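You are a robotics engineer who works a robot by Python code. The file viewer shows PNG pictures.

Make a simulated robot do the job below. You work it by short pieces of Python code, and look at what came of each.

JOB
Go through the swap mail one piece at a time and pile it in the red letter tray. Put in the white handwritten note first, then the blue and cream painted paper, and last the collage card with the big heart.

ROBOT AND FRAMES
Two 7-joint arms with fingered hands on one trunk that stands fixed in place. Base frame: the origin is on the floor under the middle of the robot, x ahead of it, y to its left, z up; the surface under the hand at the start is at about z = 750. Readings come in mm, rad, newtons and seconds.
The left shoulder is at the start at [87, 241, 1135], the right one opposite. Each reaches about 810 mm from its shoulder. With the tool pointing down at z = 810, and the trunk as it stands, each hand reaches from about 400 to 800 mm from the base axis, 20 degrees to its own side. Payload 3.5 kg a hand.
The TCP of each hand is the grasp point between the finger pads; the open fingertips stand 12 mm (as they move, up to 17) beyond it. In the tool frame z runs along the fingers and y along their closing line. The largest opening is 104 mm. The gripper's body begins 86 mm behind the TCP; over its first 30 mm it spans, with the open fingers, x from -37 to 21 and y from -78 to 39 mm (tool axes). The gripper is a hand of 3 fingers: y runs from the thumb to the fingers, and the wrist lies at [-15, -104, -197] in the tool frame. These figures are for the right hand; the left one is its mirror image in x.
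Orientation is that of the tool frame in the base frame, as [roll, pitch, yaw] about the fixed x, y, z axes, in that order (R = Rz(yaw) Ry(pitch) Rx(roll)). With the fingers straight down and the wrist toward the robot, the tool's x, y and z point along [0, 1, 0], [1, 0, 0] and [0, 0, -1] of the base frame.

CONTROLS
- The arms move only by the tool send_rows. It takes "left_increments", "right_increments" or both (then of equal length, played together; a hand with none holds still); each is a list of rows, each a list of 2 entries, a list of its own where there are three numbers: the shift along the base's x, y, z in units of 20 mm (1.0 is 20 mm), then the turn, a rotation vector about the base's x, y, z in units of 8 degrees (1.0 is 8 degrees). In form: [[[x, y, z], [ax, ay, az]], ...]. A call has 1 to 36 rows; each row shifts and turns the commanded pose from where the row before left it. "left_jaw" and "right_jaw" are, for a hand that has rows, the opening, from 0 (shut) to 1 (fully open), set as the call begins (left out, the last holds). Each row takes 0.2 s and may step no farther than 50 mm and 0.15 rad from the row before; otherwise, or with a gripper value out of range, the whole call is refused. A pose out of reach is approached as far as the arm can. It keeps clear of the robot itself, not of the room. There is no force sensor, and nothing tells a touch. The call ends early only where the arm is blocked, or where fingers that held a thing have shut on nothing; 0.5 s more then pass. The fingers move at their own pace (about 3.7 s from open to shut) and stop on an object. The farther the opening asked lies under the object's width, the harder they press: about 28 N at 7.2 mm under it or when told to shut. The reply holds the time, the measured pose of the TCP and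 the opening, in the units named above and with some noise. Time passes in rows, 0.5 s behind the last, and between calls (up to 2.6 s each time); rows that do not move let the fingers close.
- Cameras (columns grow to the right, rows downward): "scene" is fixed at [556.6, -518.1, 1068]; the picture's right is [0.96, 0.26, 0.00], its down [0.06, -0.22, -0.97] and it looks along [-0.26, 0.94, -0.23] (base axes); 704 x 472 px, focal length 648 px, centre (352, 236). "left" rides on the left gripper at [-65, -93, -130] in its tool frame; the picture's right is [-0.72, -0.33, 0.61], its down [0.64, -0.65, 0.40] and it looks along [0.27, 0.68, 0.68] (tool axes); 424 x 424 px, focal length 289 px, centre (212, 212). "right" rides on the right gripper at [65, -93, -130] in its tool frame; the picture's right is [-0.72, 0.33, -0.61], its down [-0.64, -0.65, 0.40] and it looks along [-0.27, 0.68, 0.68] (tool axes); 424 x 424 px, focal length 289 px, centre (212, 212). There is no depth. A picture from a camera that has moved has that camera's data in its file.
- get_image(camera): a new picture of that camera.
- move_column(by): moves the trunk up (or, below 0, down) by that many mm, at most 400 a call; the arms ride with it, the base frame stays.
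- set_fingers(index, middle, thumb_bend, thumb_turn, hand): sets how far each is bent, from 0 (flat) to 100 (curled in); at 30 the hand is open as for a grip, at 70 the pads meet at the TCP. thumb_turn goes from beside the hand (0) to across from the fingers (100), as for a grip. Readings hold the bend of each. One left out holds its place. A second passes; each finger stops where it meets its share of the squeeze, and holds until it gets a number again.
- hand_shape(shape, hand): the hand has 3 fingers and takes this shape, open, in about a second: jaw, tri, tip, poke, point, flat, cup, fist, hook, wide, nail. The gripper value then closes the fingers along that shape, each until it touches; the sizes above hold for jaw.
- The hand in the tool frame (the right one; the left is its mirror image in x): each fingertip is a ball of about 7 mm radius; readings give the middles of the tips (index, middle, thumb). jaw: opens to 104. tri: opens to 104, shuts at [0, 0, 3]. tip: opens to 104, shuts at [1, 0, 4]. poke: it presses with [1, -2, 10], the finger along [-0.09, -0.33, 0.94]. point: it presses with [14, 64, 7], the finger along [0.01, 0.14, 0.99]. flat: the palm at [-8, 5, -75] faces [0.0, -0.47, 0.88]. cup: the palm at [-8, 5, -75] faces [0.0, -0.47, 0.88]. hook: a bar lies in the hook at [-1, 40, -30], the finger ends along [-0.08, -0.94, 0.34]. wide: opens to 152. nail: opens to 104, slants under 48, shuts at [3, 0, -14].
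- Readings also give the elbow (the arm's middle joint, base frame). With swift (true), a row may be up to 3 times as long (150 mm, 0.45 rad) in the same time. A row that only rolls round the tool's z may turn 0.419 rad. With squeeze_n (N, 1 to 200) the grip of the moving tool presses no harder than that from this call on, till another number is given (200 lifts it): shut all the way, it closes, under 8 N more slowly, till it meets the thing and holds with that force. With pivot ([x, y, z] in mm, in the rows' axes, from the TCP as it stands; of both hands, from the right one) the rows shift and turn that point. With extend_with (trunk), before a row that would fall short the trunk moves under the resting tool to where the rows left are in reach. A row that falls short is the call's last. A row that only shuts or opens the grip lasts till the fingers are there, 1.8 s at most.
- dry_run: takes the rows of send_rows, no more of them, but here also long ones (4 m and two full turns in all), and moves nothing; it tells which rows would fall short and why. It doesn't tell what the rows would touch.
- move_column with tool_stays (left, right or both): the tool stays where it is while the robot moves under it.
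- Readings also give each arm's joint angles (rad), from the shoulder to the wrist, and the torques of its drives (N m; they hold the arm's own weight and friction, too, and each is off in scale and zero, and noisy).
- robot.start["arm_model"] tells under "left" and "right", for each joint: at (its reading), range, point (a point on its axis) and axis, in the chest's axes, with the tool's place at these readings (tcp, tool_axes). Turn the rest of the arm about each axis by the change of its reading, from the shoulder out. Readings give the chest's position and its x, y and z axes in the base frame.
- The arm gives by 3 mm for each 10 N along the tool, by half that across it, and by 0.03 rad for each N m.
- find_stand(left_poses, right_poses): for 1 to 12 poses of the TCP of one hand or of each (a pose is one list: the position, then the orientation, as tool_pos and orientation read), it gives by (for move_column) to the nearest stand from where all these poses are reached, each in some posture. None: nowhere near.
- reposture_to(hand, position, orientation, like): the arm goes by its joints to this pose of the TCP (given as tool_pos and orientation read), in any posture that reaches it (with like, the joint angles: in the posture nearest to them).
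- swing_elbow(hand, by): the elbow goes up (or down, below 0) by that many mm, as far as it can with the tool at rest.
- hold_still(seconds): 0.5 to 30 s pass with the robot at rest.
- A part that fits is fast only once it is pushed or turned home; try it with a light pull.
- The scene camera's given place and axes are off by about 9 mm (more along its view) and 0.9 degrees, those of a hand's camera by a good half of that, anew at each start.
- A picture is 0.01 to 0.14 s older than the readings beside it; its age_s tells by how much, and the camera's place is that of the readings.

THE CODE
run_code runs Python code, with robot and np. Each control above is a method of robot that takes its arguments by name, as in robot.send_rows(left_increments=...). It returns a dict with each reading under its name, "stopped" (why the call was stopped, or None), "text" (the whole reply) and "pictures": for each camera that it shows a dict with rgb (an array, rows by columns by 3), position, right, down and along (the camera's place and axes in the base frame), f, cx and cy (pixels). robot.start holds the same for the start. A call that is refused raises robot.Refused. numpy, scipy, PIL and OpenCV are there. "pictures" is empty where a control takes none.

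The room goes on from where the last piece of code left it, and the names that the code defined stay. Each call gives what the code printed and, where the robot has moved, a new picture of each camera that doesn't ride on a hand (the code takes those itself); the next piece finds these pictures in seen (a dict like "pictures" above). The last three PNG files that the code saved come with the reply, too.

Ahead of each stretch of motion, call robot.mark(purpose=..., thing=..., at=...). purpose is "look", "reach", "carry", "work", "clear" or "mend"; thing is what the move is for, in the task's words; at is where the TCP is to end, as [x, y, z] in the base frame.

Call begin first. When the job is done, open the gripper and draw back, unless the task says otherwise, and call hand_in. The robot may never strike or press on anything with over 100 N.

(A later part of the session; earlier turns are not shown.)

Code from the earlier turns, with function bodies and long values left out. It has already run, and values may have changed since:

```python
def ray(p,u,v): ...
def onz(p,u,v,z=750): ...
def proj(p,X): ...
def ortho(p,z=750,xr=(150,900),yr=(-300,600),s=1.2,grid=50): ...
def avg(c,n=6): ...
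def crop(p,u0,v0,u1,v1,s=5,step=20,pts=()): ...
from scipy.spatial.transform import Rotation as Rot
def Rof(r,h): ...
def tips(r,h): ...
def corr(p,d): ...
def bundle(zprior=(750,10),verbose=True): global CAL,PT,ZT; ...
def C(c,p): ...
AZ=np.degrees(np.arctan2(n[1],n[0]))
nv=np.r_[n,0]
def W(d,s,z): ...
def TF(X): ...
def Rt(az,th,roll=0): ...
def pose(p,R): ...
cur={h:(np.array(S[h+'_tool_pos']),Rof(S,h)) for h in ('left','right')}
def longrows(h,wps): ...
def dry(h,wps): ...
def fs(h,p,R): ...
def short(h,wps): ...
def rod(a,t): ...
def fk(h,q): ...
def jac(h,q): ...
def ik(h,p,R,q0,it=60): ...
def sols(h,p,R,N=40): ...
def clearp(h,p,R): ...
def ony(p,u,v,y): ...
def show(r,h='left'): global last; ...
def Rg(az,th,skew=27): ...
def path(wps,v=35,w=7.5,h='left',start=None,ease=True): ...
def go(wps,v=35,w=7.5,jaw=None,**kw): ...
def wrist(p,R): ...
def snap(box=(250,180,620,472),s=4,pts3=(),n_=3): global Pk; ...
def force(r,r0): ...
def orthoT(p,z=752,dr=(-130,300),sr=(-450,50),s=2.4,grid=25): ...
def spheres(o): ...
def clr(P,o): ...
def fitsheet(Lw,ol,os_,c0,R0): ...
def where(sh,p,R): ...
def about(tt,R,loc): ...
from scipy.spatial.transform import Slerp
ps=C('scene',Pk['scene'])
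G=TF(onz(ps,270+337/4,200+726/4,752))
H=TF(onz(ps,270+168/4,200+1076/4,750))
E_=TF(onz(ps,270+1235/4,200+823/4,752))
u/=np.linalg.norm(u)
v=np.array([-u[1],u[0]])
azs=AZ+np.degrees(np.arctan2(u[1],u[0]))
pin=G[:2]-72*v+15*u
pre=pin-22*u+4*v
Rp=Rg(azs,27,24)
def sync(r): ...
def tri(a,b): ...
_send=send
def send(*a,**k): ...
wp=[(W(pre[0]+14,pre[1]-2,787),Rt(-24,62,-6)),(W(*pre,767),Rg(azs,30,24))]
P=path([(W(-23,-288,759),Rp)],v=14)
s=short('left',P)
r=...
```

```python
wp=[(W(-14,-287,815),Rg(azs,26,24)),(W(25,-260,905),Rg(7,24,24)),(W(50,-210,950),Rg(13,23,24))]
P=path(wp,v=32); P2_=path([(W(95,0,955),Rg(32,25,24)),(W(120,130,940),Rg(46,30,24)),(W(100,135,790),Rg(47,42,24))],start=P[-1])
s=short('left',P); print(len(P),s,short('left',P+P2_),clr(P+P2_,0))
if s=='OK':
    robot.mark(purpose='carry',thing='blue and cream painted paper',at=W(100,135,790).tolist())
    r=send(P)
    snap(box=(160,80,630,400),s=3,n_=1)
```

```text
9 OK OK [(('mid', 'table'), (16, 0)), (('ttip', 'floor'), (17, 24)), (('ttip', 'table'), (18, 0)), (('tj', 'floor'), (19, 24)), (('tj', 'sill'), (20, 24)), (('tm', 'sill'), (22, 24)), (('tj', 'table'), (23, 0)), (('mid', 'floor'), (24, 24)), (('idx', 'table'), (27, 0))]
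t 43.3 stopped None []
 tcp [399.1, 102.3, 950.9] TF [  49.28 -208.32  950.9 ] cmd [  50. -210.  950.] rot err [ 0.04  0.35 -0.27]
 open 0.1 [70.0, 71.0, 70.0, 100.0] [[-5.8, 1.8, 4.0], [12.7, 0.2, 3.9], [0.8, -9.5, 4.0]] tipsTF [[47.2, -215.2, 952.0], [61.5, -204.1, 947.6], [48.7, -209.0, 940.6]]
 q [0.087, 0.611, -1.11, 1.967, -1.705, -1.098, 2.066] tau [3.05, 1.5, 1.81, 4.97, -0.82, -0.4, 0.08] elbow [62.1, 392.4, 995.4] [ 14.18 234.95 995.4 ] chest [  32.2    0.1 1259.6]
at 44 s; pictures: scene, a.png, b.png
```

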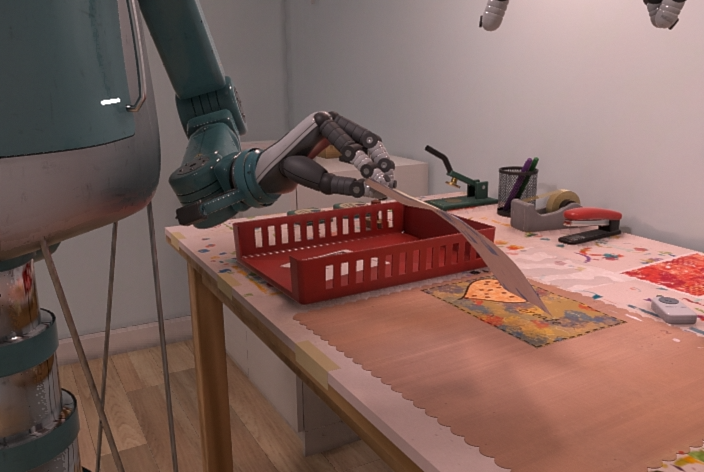

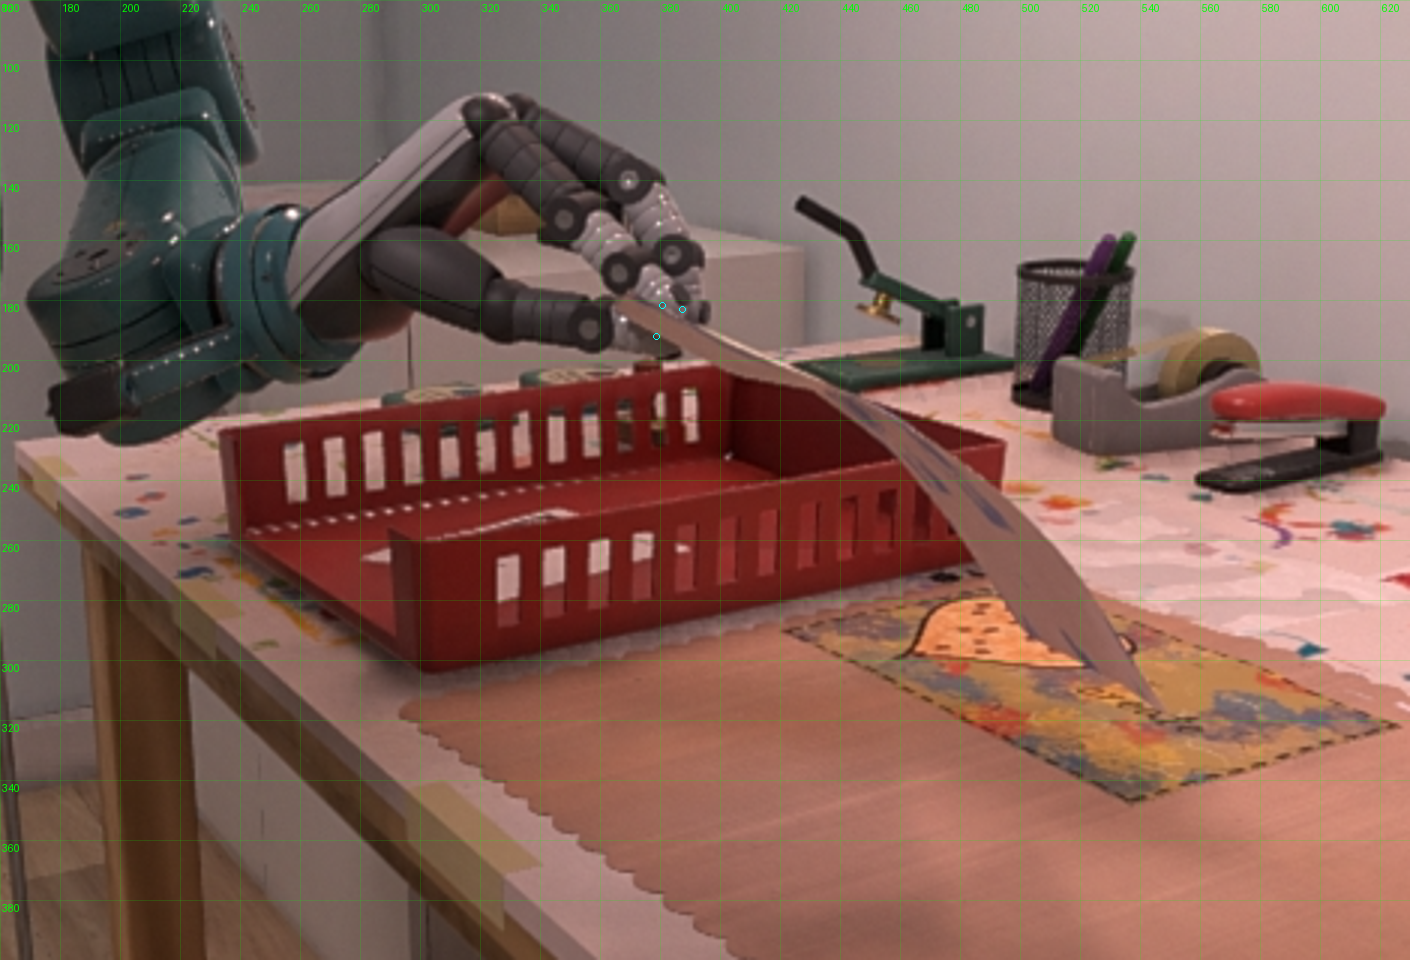

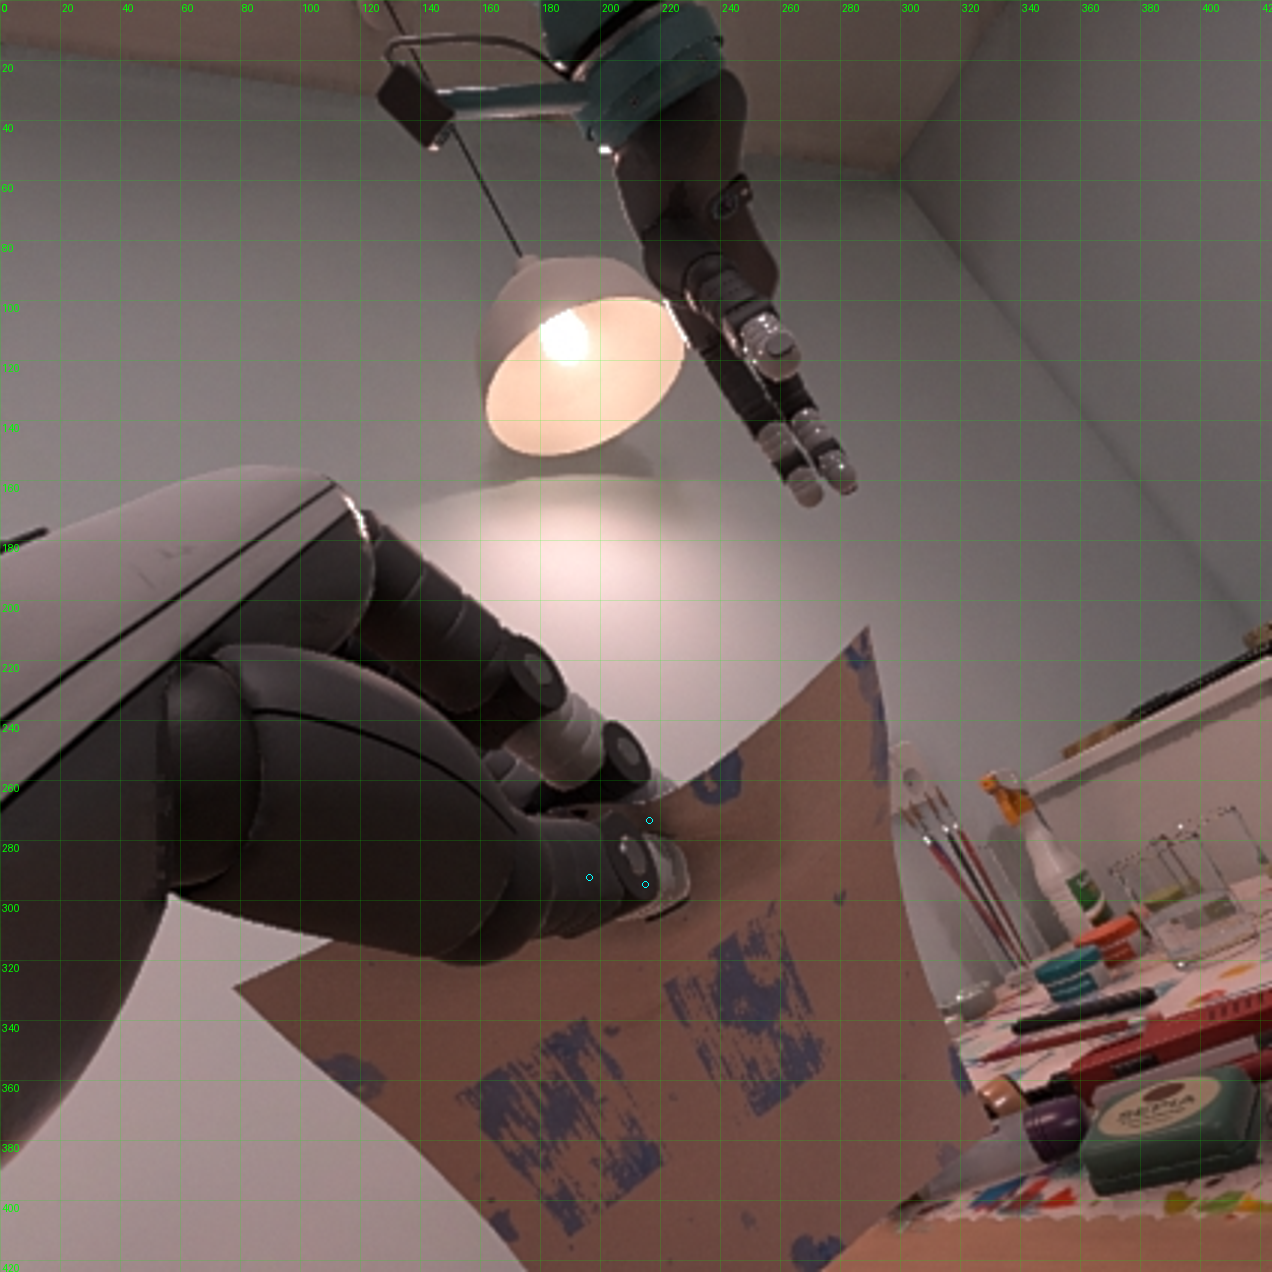

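```python
ps=C('scene',Pk['scene']); print(ony(ps,523,302,204),ony(ps,547,318,68),tri((289,208.3),(363.5,180.3)))
wp=[(W(95,-90,978),Rg(26,22,24)),(W(140,70,975),Rg(42,23,24)),(W(152,130,950),Rg(48,24,24)),(W(152,136,915),Rg(49,25,24))]
P=path(wp,v=35); P2_=path([(W(148,136,885),Rg(49,27,24)),(W(120,135,835),Rg(49,33,24)),(W(104,134,788),Rg(49,42,24))],start=P[-1])
s=short('left',P+P2_); print(len(P),s,clr(P+P2_,0))
if s=='OK':
    r=send(P)
    snap(box=(150,80,520,340),s=4,n_=1)
```

```text
[539.29 204.   803.34] [563.4   68.   838.93] (array([   5.01, -255.17,  965.89]), array([   5.28, -255.89,  962.94]))
13 OK [(('ttip', 'floor'), (15, 18)), (('tj', 'floor'), (17, 18)), (('tm', 'sill'), (20, 18)), (('ttip', 'table'), (21, 18)), (('tj', 'sill'), (21, 18)), (('mid', 'floor'), (22, 18)), (('tj', 'table'), (23, 18)), (('idx', 'floor'), (26, 18)), (('tm', 'floor'), (27, 18))]
t 46.8 stopped None []
 tcp [231.1, 417.8, 913.6] TF [152.09 134.01 913.6 ] cmd [152. 136. 915.] rot err [ 0.18 -0.26  0.03]
 open 0.1 [70.0, 72.0, 70.0, 100.0] [[-6.9, 2.8, 3.9], [12.7, 0.2, 3.9], [0.8, -9.5, 4.0]] tipsTF [[154.5, 126.3, 915.8], [159.3, 144.6, 910.1], [151.8, 133.1, 903.3]]
 q [-0.668, 0.981, -0.674, 1.937, -1.669, -1.758, 2.519] tau [-2.26, 5.91, 0.59, 3.46, -0.58, -0.58, 0.03] elbow [-57.5, 479.4, 1109.3] [  -9.5   380.94 1109.3 ] chest [  32.4    0.1 1259.5]
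at 47 s; pictures: scene, a.png, b.png
```

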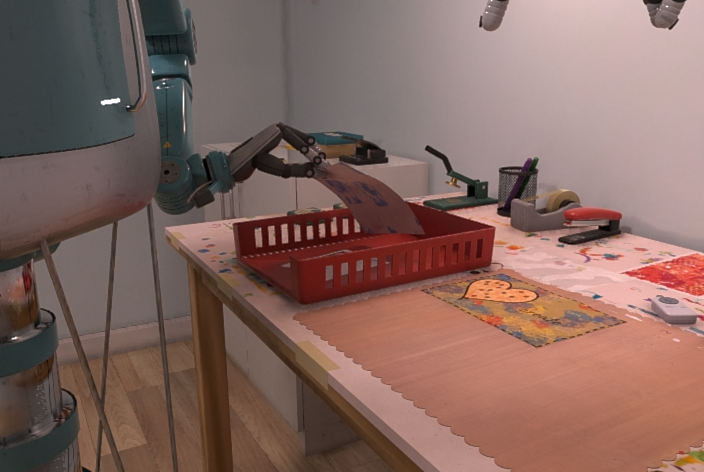

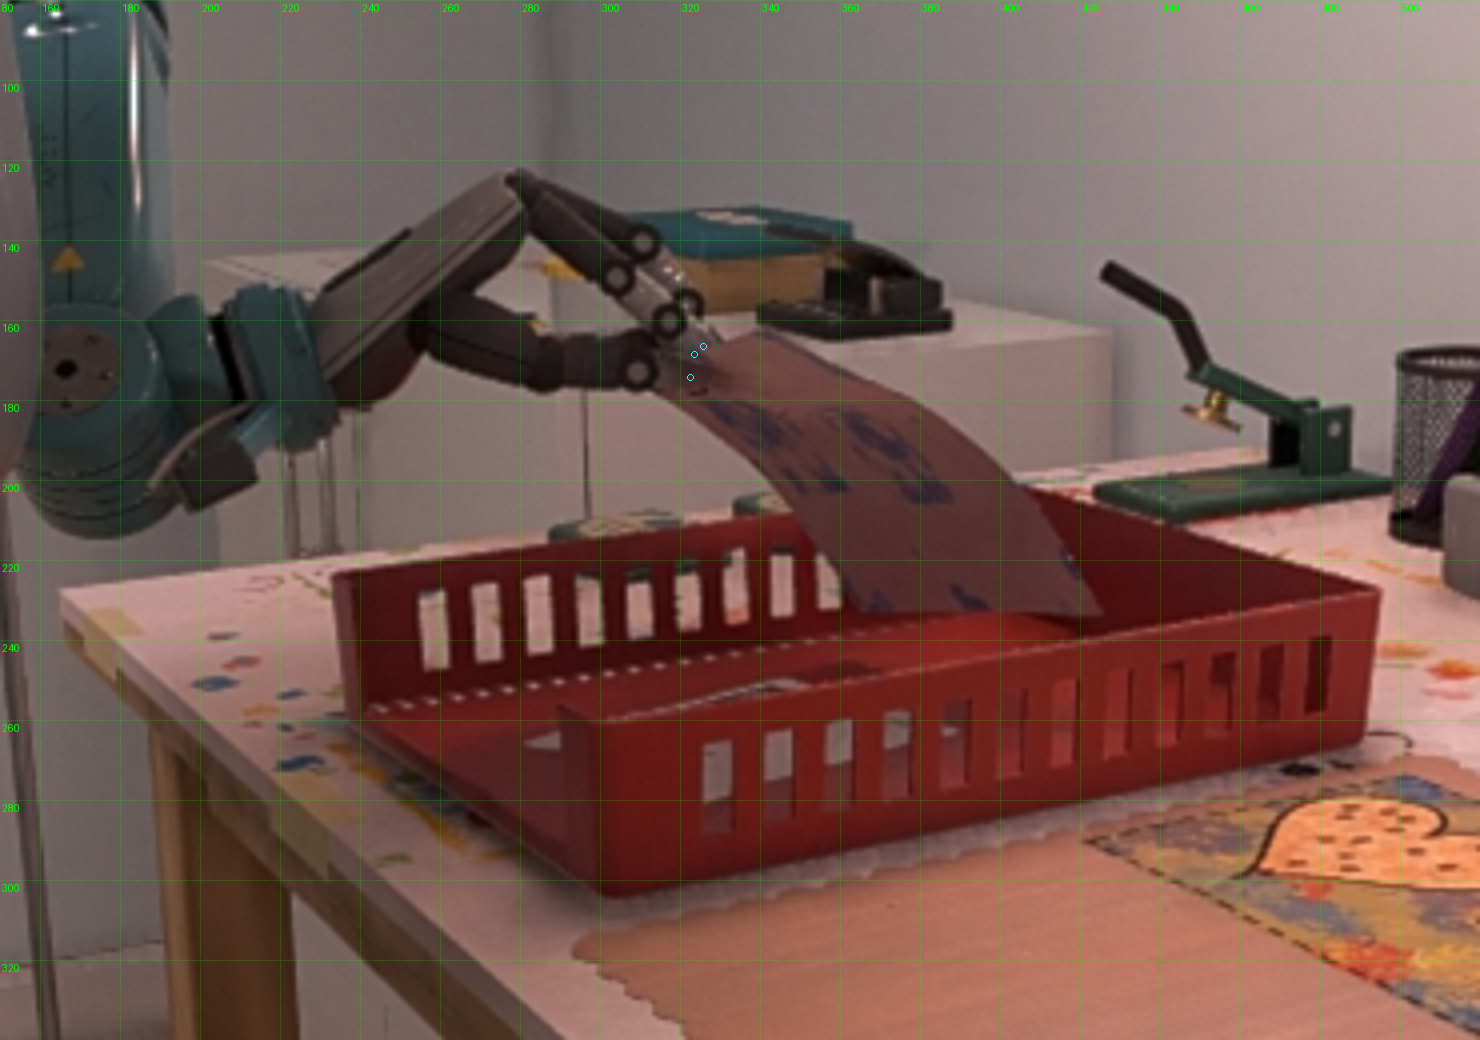

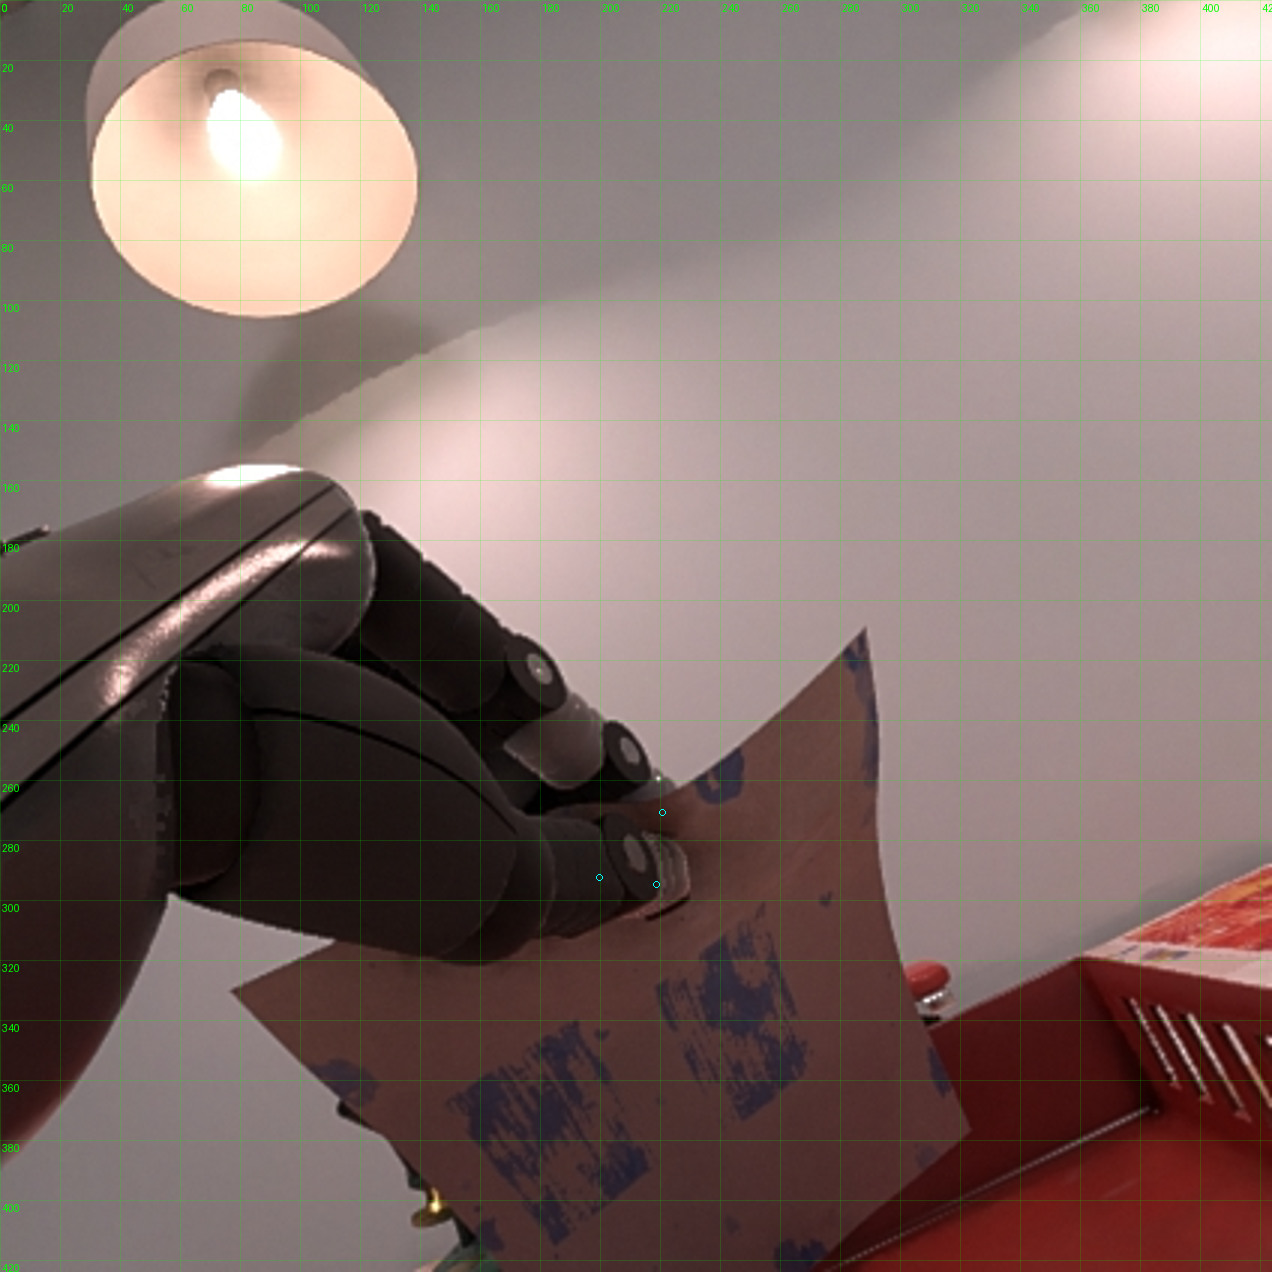

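```python
print('FR',tri((324,377),(150+1104/4,80+616/4)))
print('NR',tri((288.7,208.7),(150+757/4,80+331/4)))
F_=np.mean(tri((324,377),(150+1104/4,80+616/4)),0)
o,d=ray(C('scene',Pk['scene']),150+862/4,80+611/4)
for t in range(1130,1260,15):
    X=TF(o+d*t); print(X,np.linalg.norm(X-F_))
```

```text
FR (array([314.82,  92.54, 795.12]), array([315.55,  92.81, 797.63]))
NR (array([148.4 ,  71.63, 930.78]), array([148.76,  71.09, 928.58]))
[267.68 207.39 780.95] 125.11433010432712
[274.81 220.07 777.27] 134.99045087130227
[281.95 232.74 773.6 ] 145.743775357373
[289.08 245.42 769.92] 157.19438375591957
[296.21 258.09 766.25] 169.20076983686047
[303.34 270.77 762.57] 181.65276420239027
[310.47 283.44 758.9 ] 194.4647859417024
[317.6  296.12 755.22] 207.57017897649706
[324.73 308.79 751.55] 220.91673868070285
at 47 s; pictures: none, as the robot has not moved
```

```python
P=path([(W(141,133,884),Rg(48,27,24)),(W(111,133,835),Rg(47.5,34,24)),(W(100,133,788),Rg(47,42,24))],v=26)
s=short('left',P); print(len(P),s,clr(P,0))
if s=='OK':
    robot.mark(purpose='carry',thing='blue and cream painted paper',at=P[-1][0].tolist())
    r=send(P)
    snap(box=(150,120,520,340),s=4,n_=1)
```

```text
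7 OK [(('ttip', 'floor'), (15, 6)), (('tj', 'floor'), (17, 6)), (('tj', 'sill'), (18, 6)), (('tm', 'sill'), (20, 6)), (('ttip', 'table'), (21, 6)), (('mid', 'floor'), (22, 6)), (('tj', 'table'), (23, 6)), (('idx', 'floor'), (26, 6)), (('tm', 'floor'), (28, 6))]
t 49.0 stopped None []
 tcp [194.5, 379.7, 785.4] TF [ 99.27 132.72 785.4 ] cmd [100. 133. 788.] rot err [0.01 0.06 0.13]
 open 0.1 [70.0, 72.0, 70.0, 100.0] [[-6.9, 2.8, 3.9], [12.7, 0.2, 3.9], [0.1, -8.3, 4.0]] tipsTF [[102.0, 124.9, 787.0], [105.5, 143.0, 779.7], [96.5, 131.1, 776.8]]
 q [-0.569, 0.761, -0.796, 1.625, -1.613, -1.559, 2.751] tau [-3.36, 5.09, 0.43, 2.64, -0.52, -0.64, 0.06] elbow [-74.8, 430.9, 1059.4] [ -55.93  358.68 1059.4 ] chest [  32.2   -0.  1259.5]
at 49 s; pictures: scene, a.png, b.png
```

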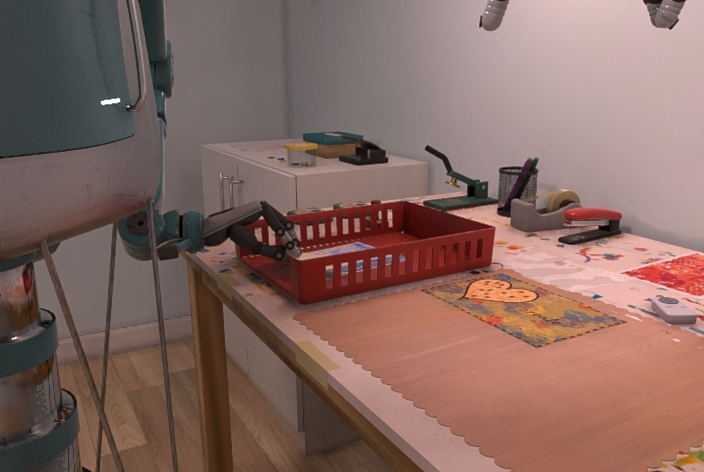

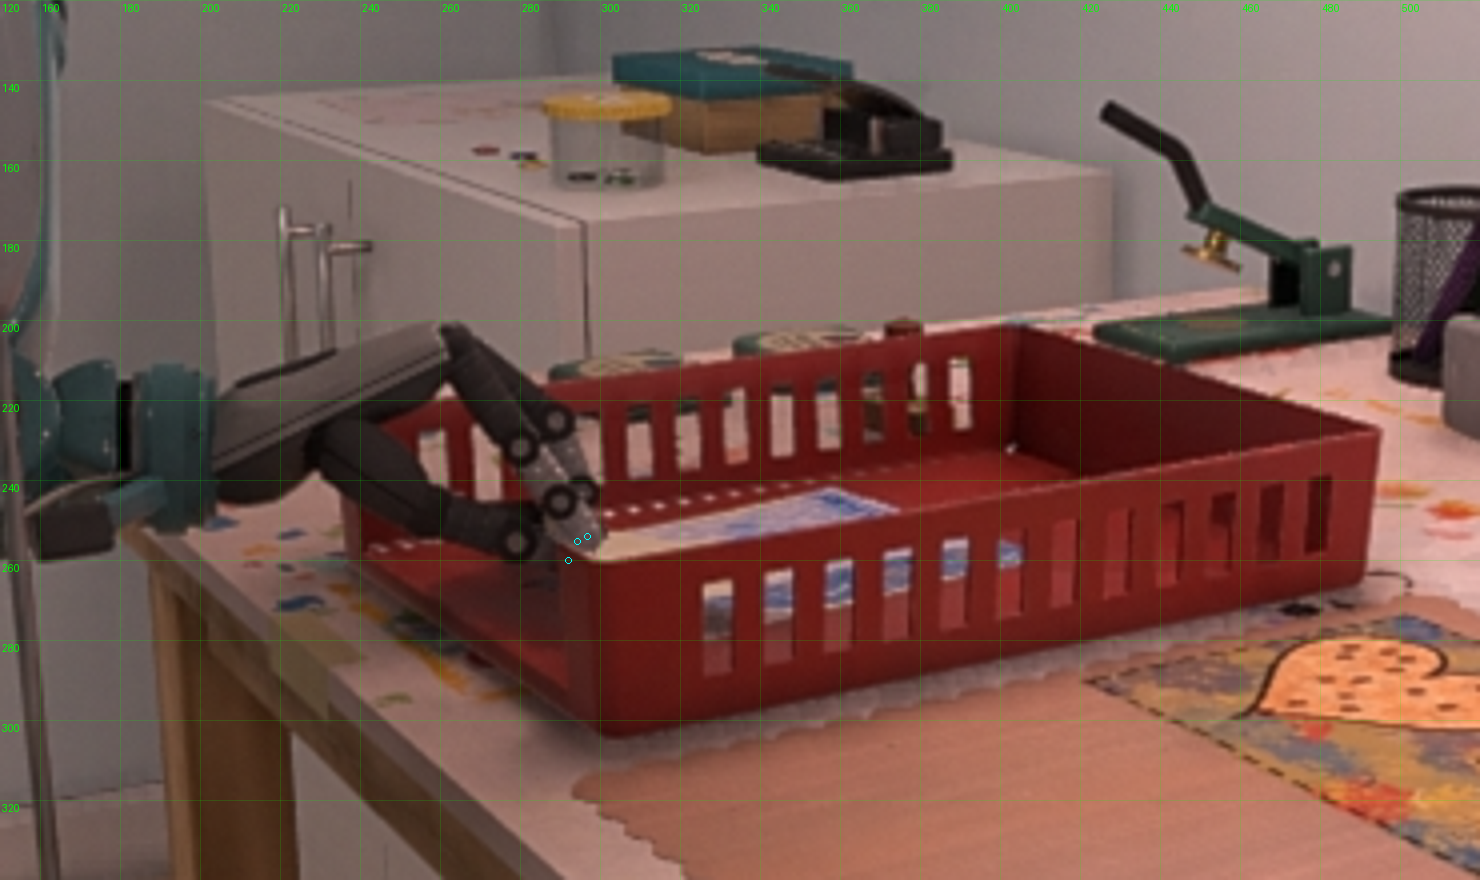

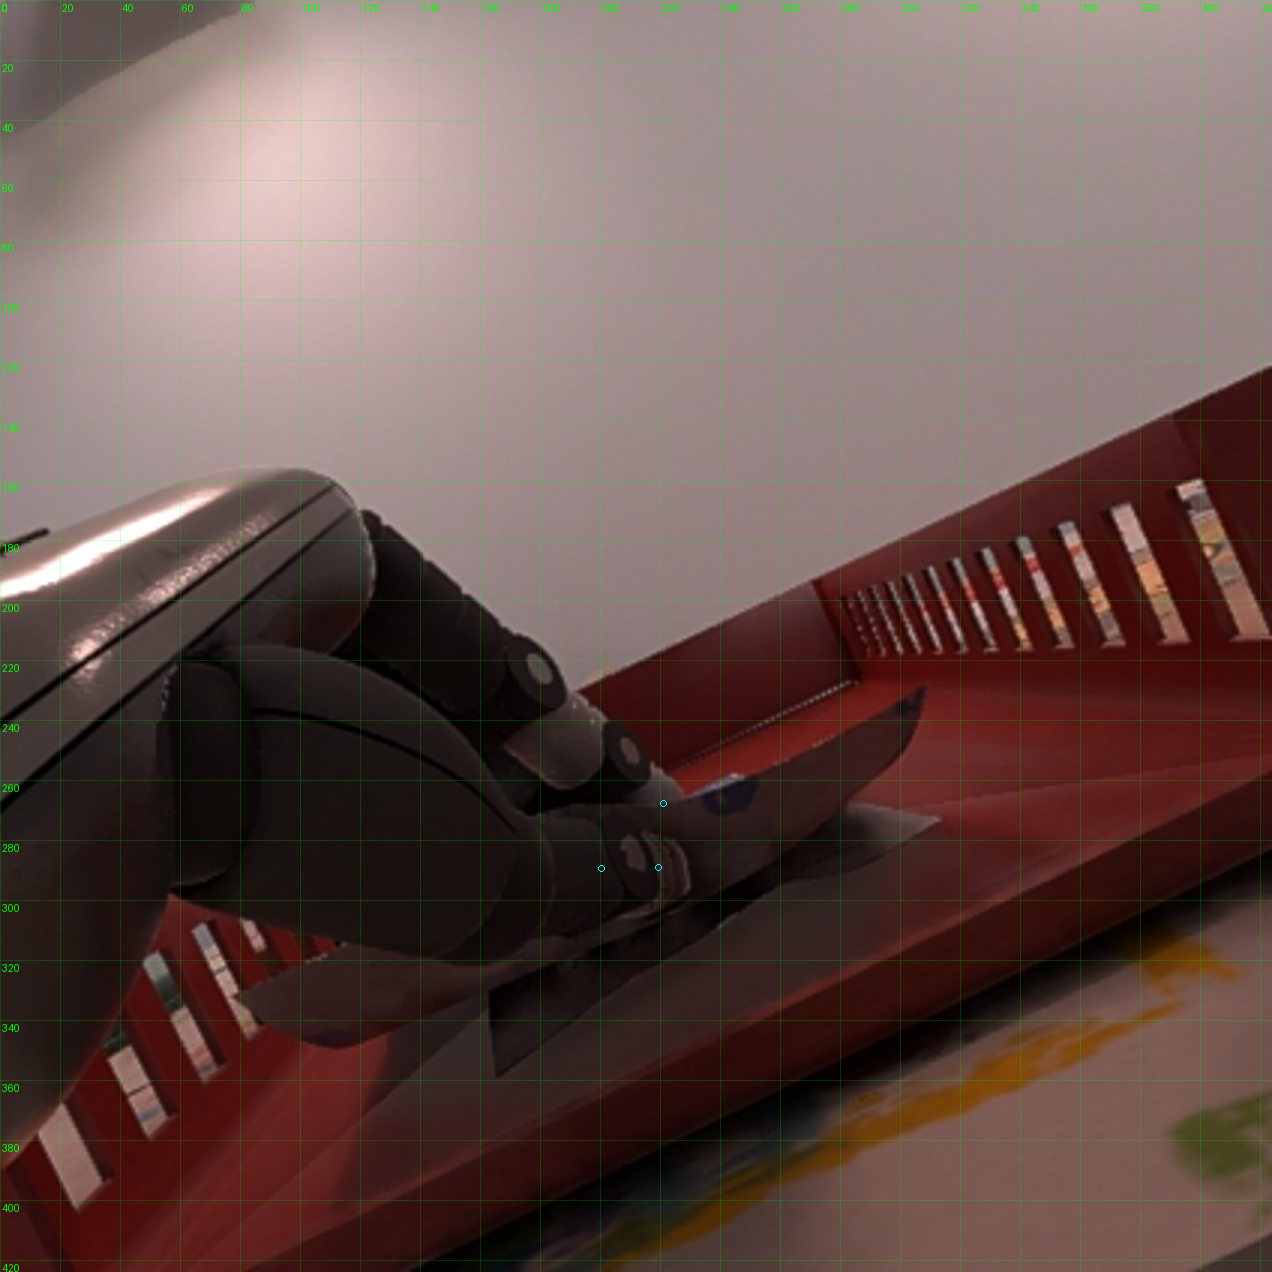

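```python
def release_path(tend,R1_,N=8,hold=3):
    p,R=cur['left']; t0_=p+R@np.array([0,-8.5,3.5]); sl=Slerp([0,1],Rot.from_matrix([R,R1_])); P=[]
    A=np.array([.04,.16,.32,.48,.64,.8,.93,1])
    for k,a in enumerate(A):
        o=max(0,28*(.2*(k+1)+.25-.35))
        P.append(about(t0_+(tend-t0_)*a,sl(a).as_matrix(),[0,-8-o/2,3]))
    return P+[(P[-1][0]-nv*.7*k,R1_) for k in range(1,hold+1)]
P=release_path(W(88,133,773),Rt(27,87))
s=short('left',P+[(W(118,122,815),Rt(27,87)),(W(140,95,850),Rt(30,88))]); print(len(P),s,[TF(p) for p,_ in P],clr(P[-1:],62))
if s=='OK':
    robot.mark(purpose='clear',thing='blue and cream painted paper',at=P[-1][0].tolist())
    r=send(P,jaw=0.6)
    snap(box=(150,120,520,340),s=4,n_=1)
```

```text
11 OK [array([100.86, 132.7 , 788.  ]), array([102.65, 132.18, 788.71]), array([104.66, 131.17, 788.35]), array([106.84, 129.89, 787.19]), array([109.06, 128.41, 785.18]), array([111.17, 126.83, 782.28]), array([113.2 , 125.38, 779.32]), array([115.43, 124.22, 777.51]), array([114.73, 124.22, 777.51]), array([114.03, 124.22, 777.51]), array([113.33, 124.22, 777.51])] [(('ttip', 'floor'), (7, 0)), (('idx', 'floor'), (10, 0)), (('mid', 'floor'), (10, 0)), (('ttip', 'sill'), (11, 0)), (('ttip', 'table'), (13, 0)), (('idx', 'table'), (16, 0)), (('mid', 'table'), (16, 0)), (('tj', 'sill'), (18, 0)), (('tj', 'floor'), (20, 0))]
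t 51.5 stopped None []
 tcp [210.2, 382.7, 776.6] TF [112.53 123.8  776.6 ] cmd [113.33 124.22 777.51] rot err [ 0.32 -0.24 -0.12]
 open 60.8 [46.0, 46.0, 48.0, 99.0] [[-5.7, 38.2, 4.1], [10.5, 38.4, 4.3], [-0.6, -39.3, 3.0]] tipsTF [[147.3, 106.6, 774.7], [152.5, 122.0, 774.6], [75.2, 135.2, 771.3]]
 q [-0.562, 1.272, -0.648, 2.215, -0.499, -1.105, 2.054] tau [0.7, 6.52, 1.47, 3.55, -0.57, -0.32, 0.01] elbow [6.3, 524.7, 1159.3] [  67.7   368.19 1159.3 ] chest [  32.1   -0.  1259.5]
at 52 s; pictures: scene, a.png, b.png
```

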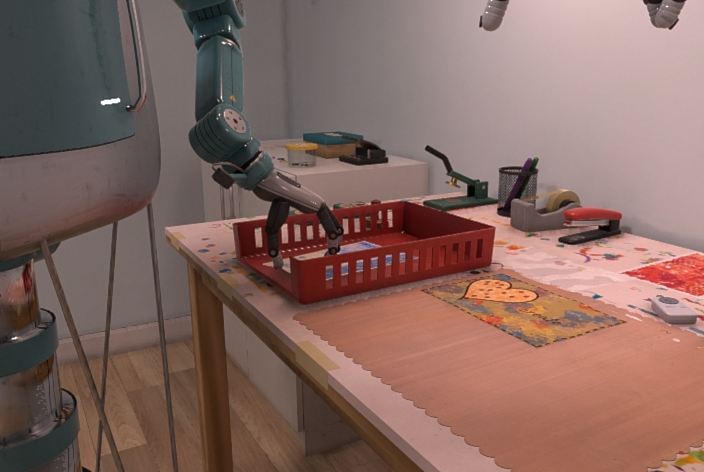

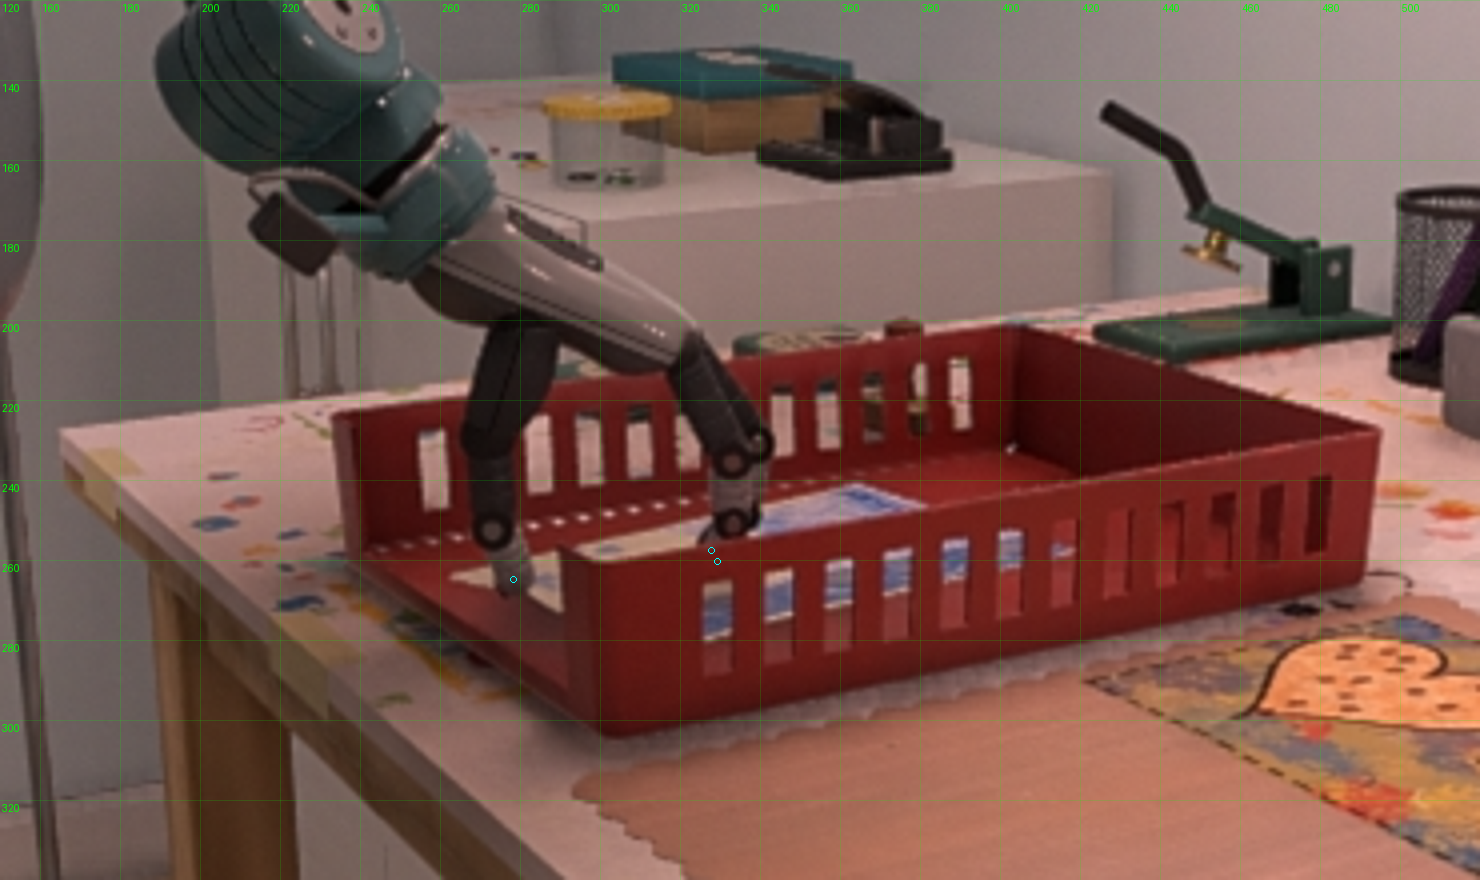

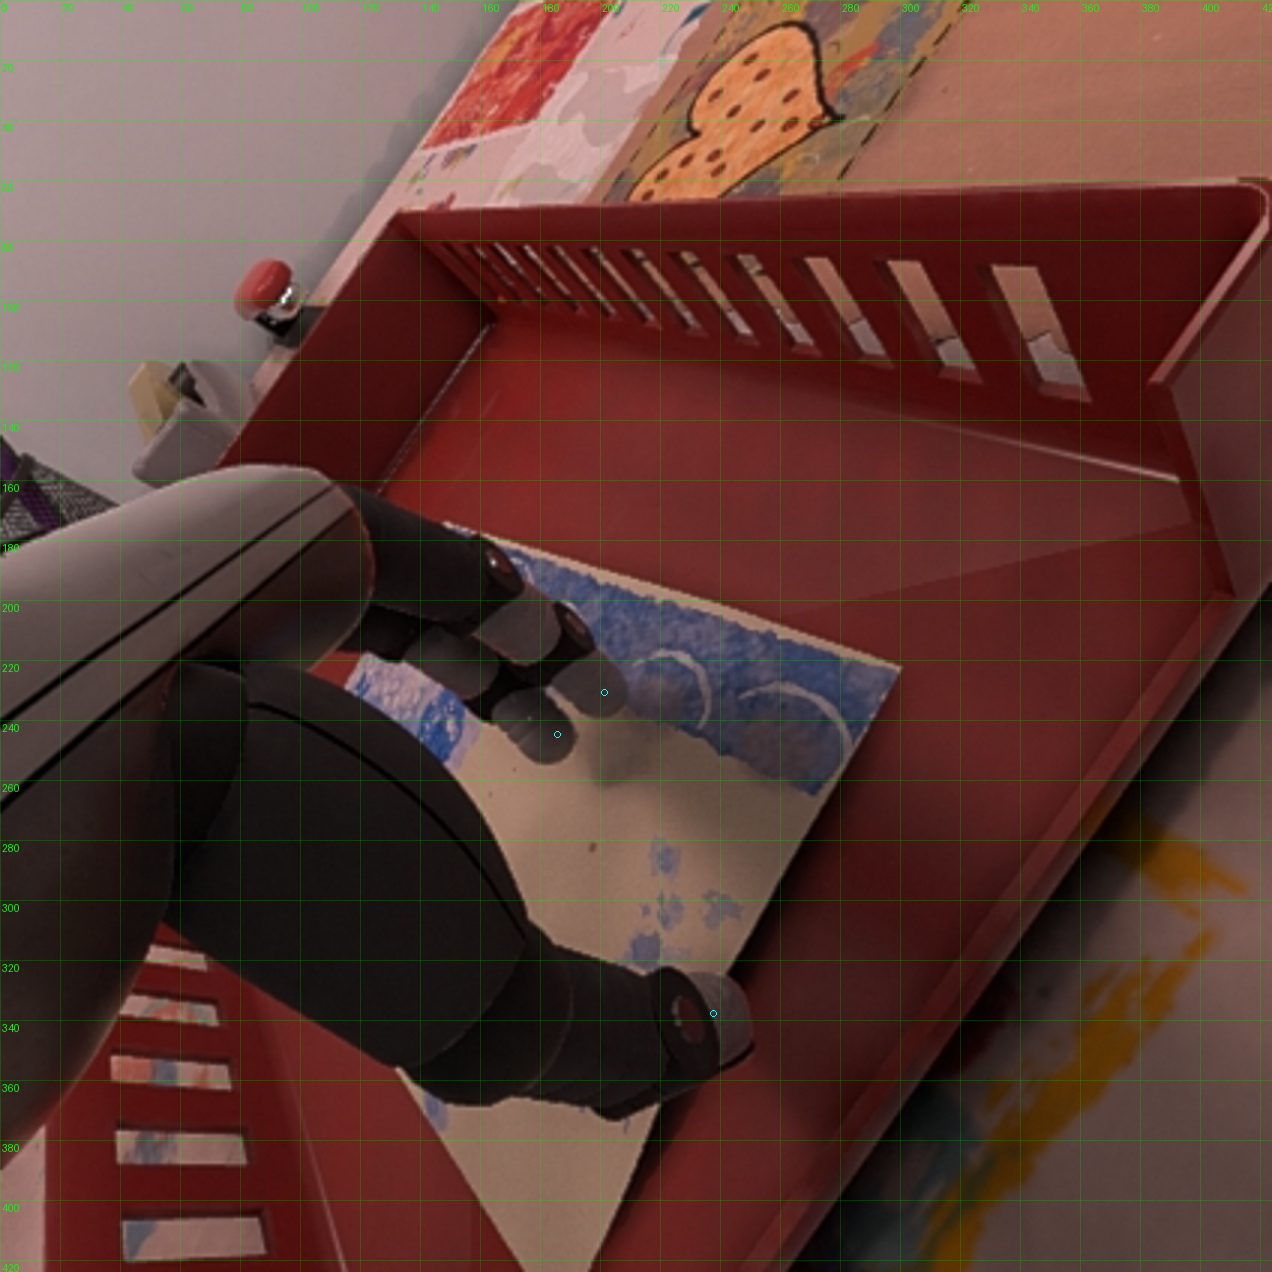

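```python
orthoT(C('left',Pk['left']),z=757,dr=(0,420),sr=(-150,300)).save('c.png')
Rd=Rt(-45,89.3)
Pall=path([(W(120,119,815),Rt(25,87)),(W(165,70,850),Rt(10,88)),(W(255,-70,848),Rt(-25,89)),(W(302,-142,800),Rt(-43,89.3)),(W(305,-146,772),Rd)],v=38)
Pall+=[(W(305,-146,766),Rd),(W(305,-146,762.5),Rd),(W(305,-146,760),Rd)]
rest=[(W(55,-352,760),Rt(2,89.3)),(W(50,-345,778),Rt(0,88)),(W(-24,-264,788),Rt(-22,62,-6)),(W(-38,-262,767),Rg(2,30,24)),(W(-23,-282,760),Rp)]
s=short('left',Pall+rest); print(len(Pall),s,clr(Pall,78))
if s=='OK':
    robot.mark(purpose='reach',thing='collage card with the big heart',at=Pall[-1][0].tolist())
    r=send(Pall,jaw=0.75)
    snap(box=(230,120,700,400),s=3,n_=1)
```

```text
16 OK [(('ttip', 'table'), (-4, 15)), (('idx', 'table'), (-3, 15)), (('mid', 'table'), (-3, 15)), (('tj', 'table'), (10, 15)), (('ttip', 'sill'), (17, 0)), (('ttip', 'trR'), (21, 6)), (('ttip', 'floor'), (22, 0)), (('idx', 'trR'), (23, 4)), (('mid', 'trR'), (23, 4))]
t 54.9 stopped None []
 tcp [537.1, 326.3, 761.8] TF [ 304.98 -146.4   761.8 ] cmd [ 305. -146.  760.] rot err [-0.06 -0.06  0.09]
 open 75.4 [40.0, 40.0, 42.0, 99.0] [[-5.9, 46.1, 4.3], [11.7, 47.0, 4.2], [0.2, -46.2, 3.0]] tipsTF [[299.4, -192.6, 758.1], [317.0, -193.4, 758.2], [304.9, -100.2, 758.2]]
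 q [0.719, 0.67, -0.803, 0.934, 1.559, -0.782, -1.03] tau [8.85, 5.05, 2.56, 1.29, -0.06, 0.11, -0.07] elbow [214.1, 412.2, 1066.3] [ 136.07  142.   1066.3 ] chest [  31.9   -1.2 1259.1]
at 55 s; pictures: scene, c.png, a.png, b.png
```

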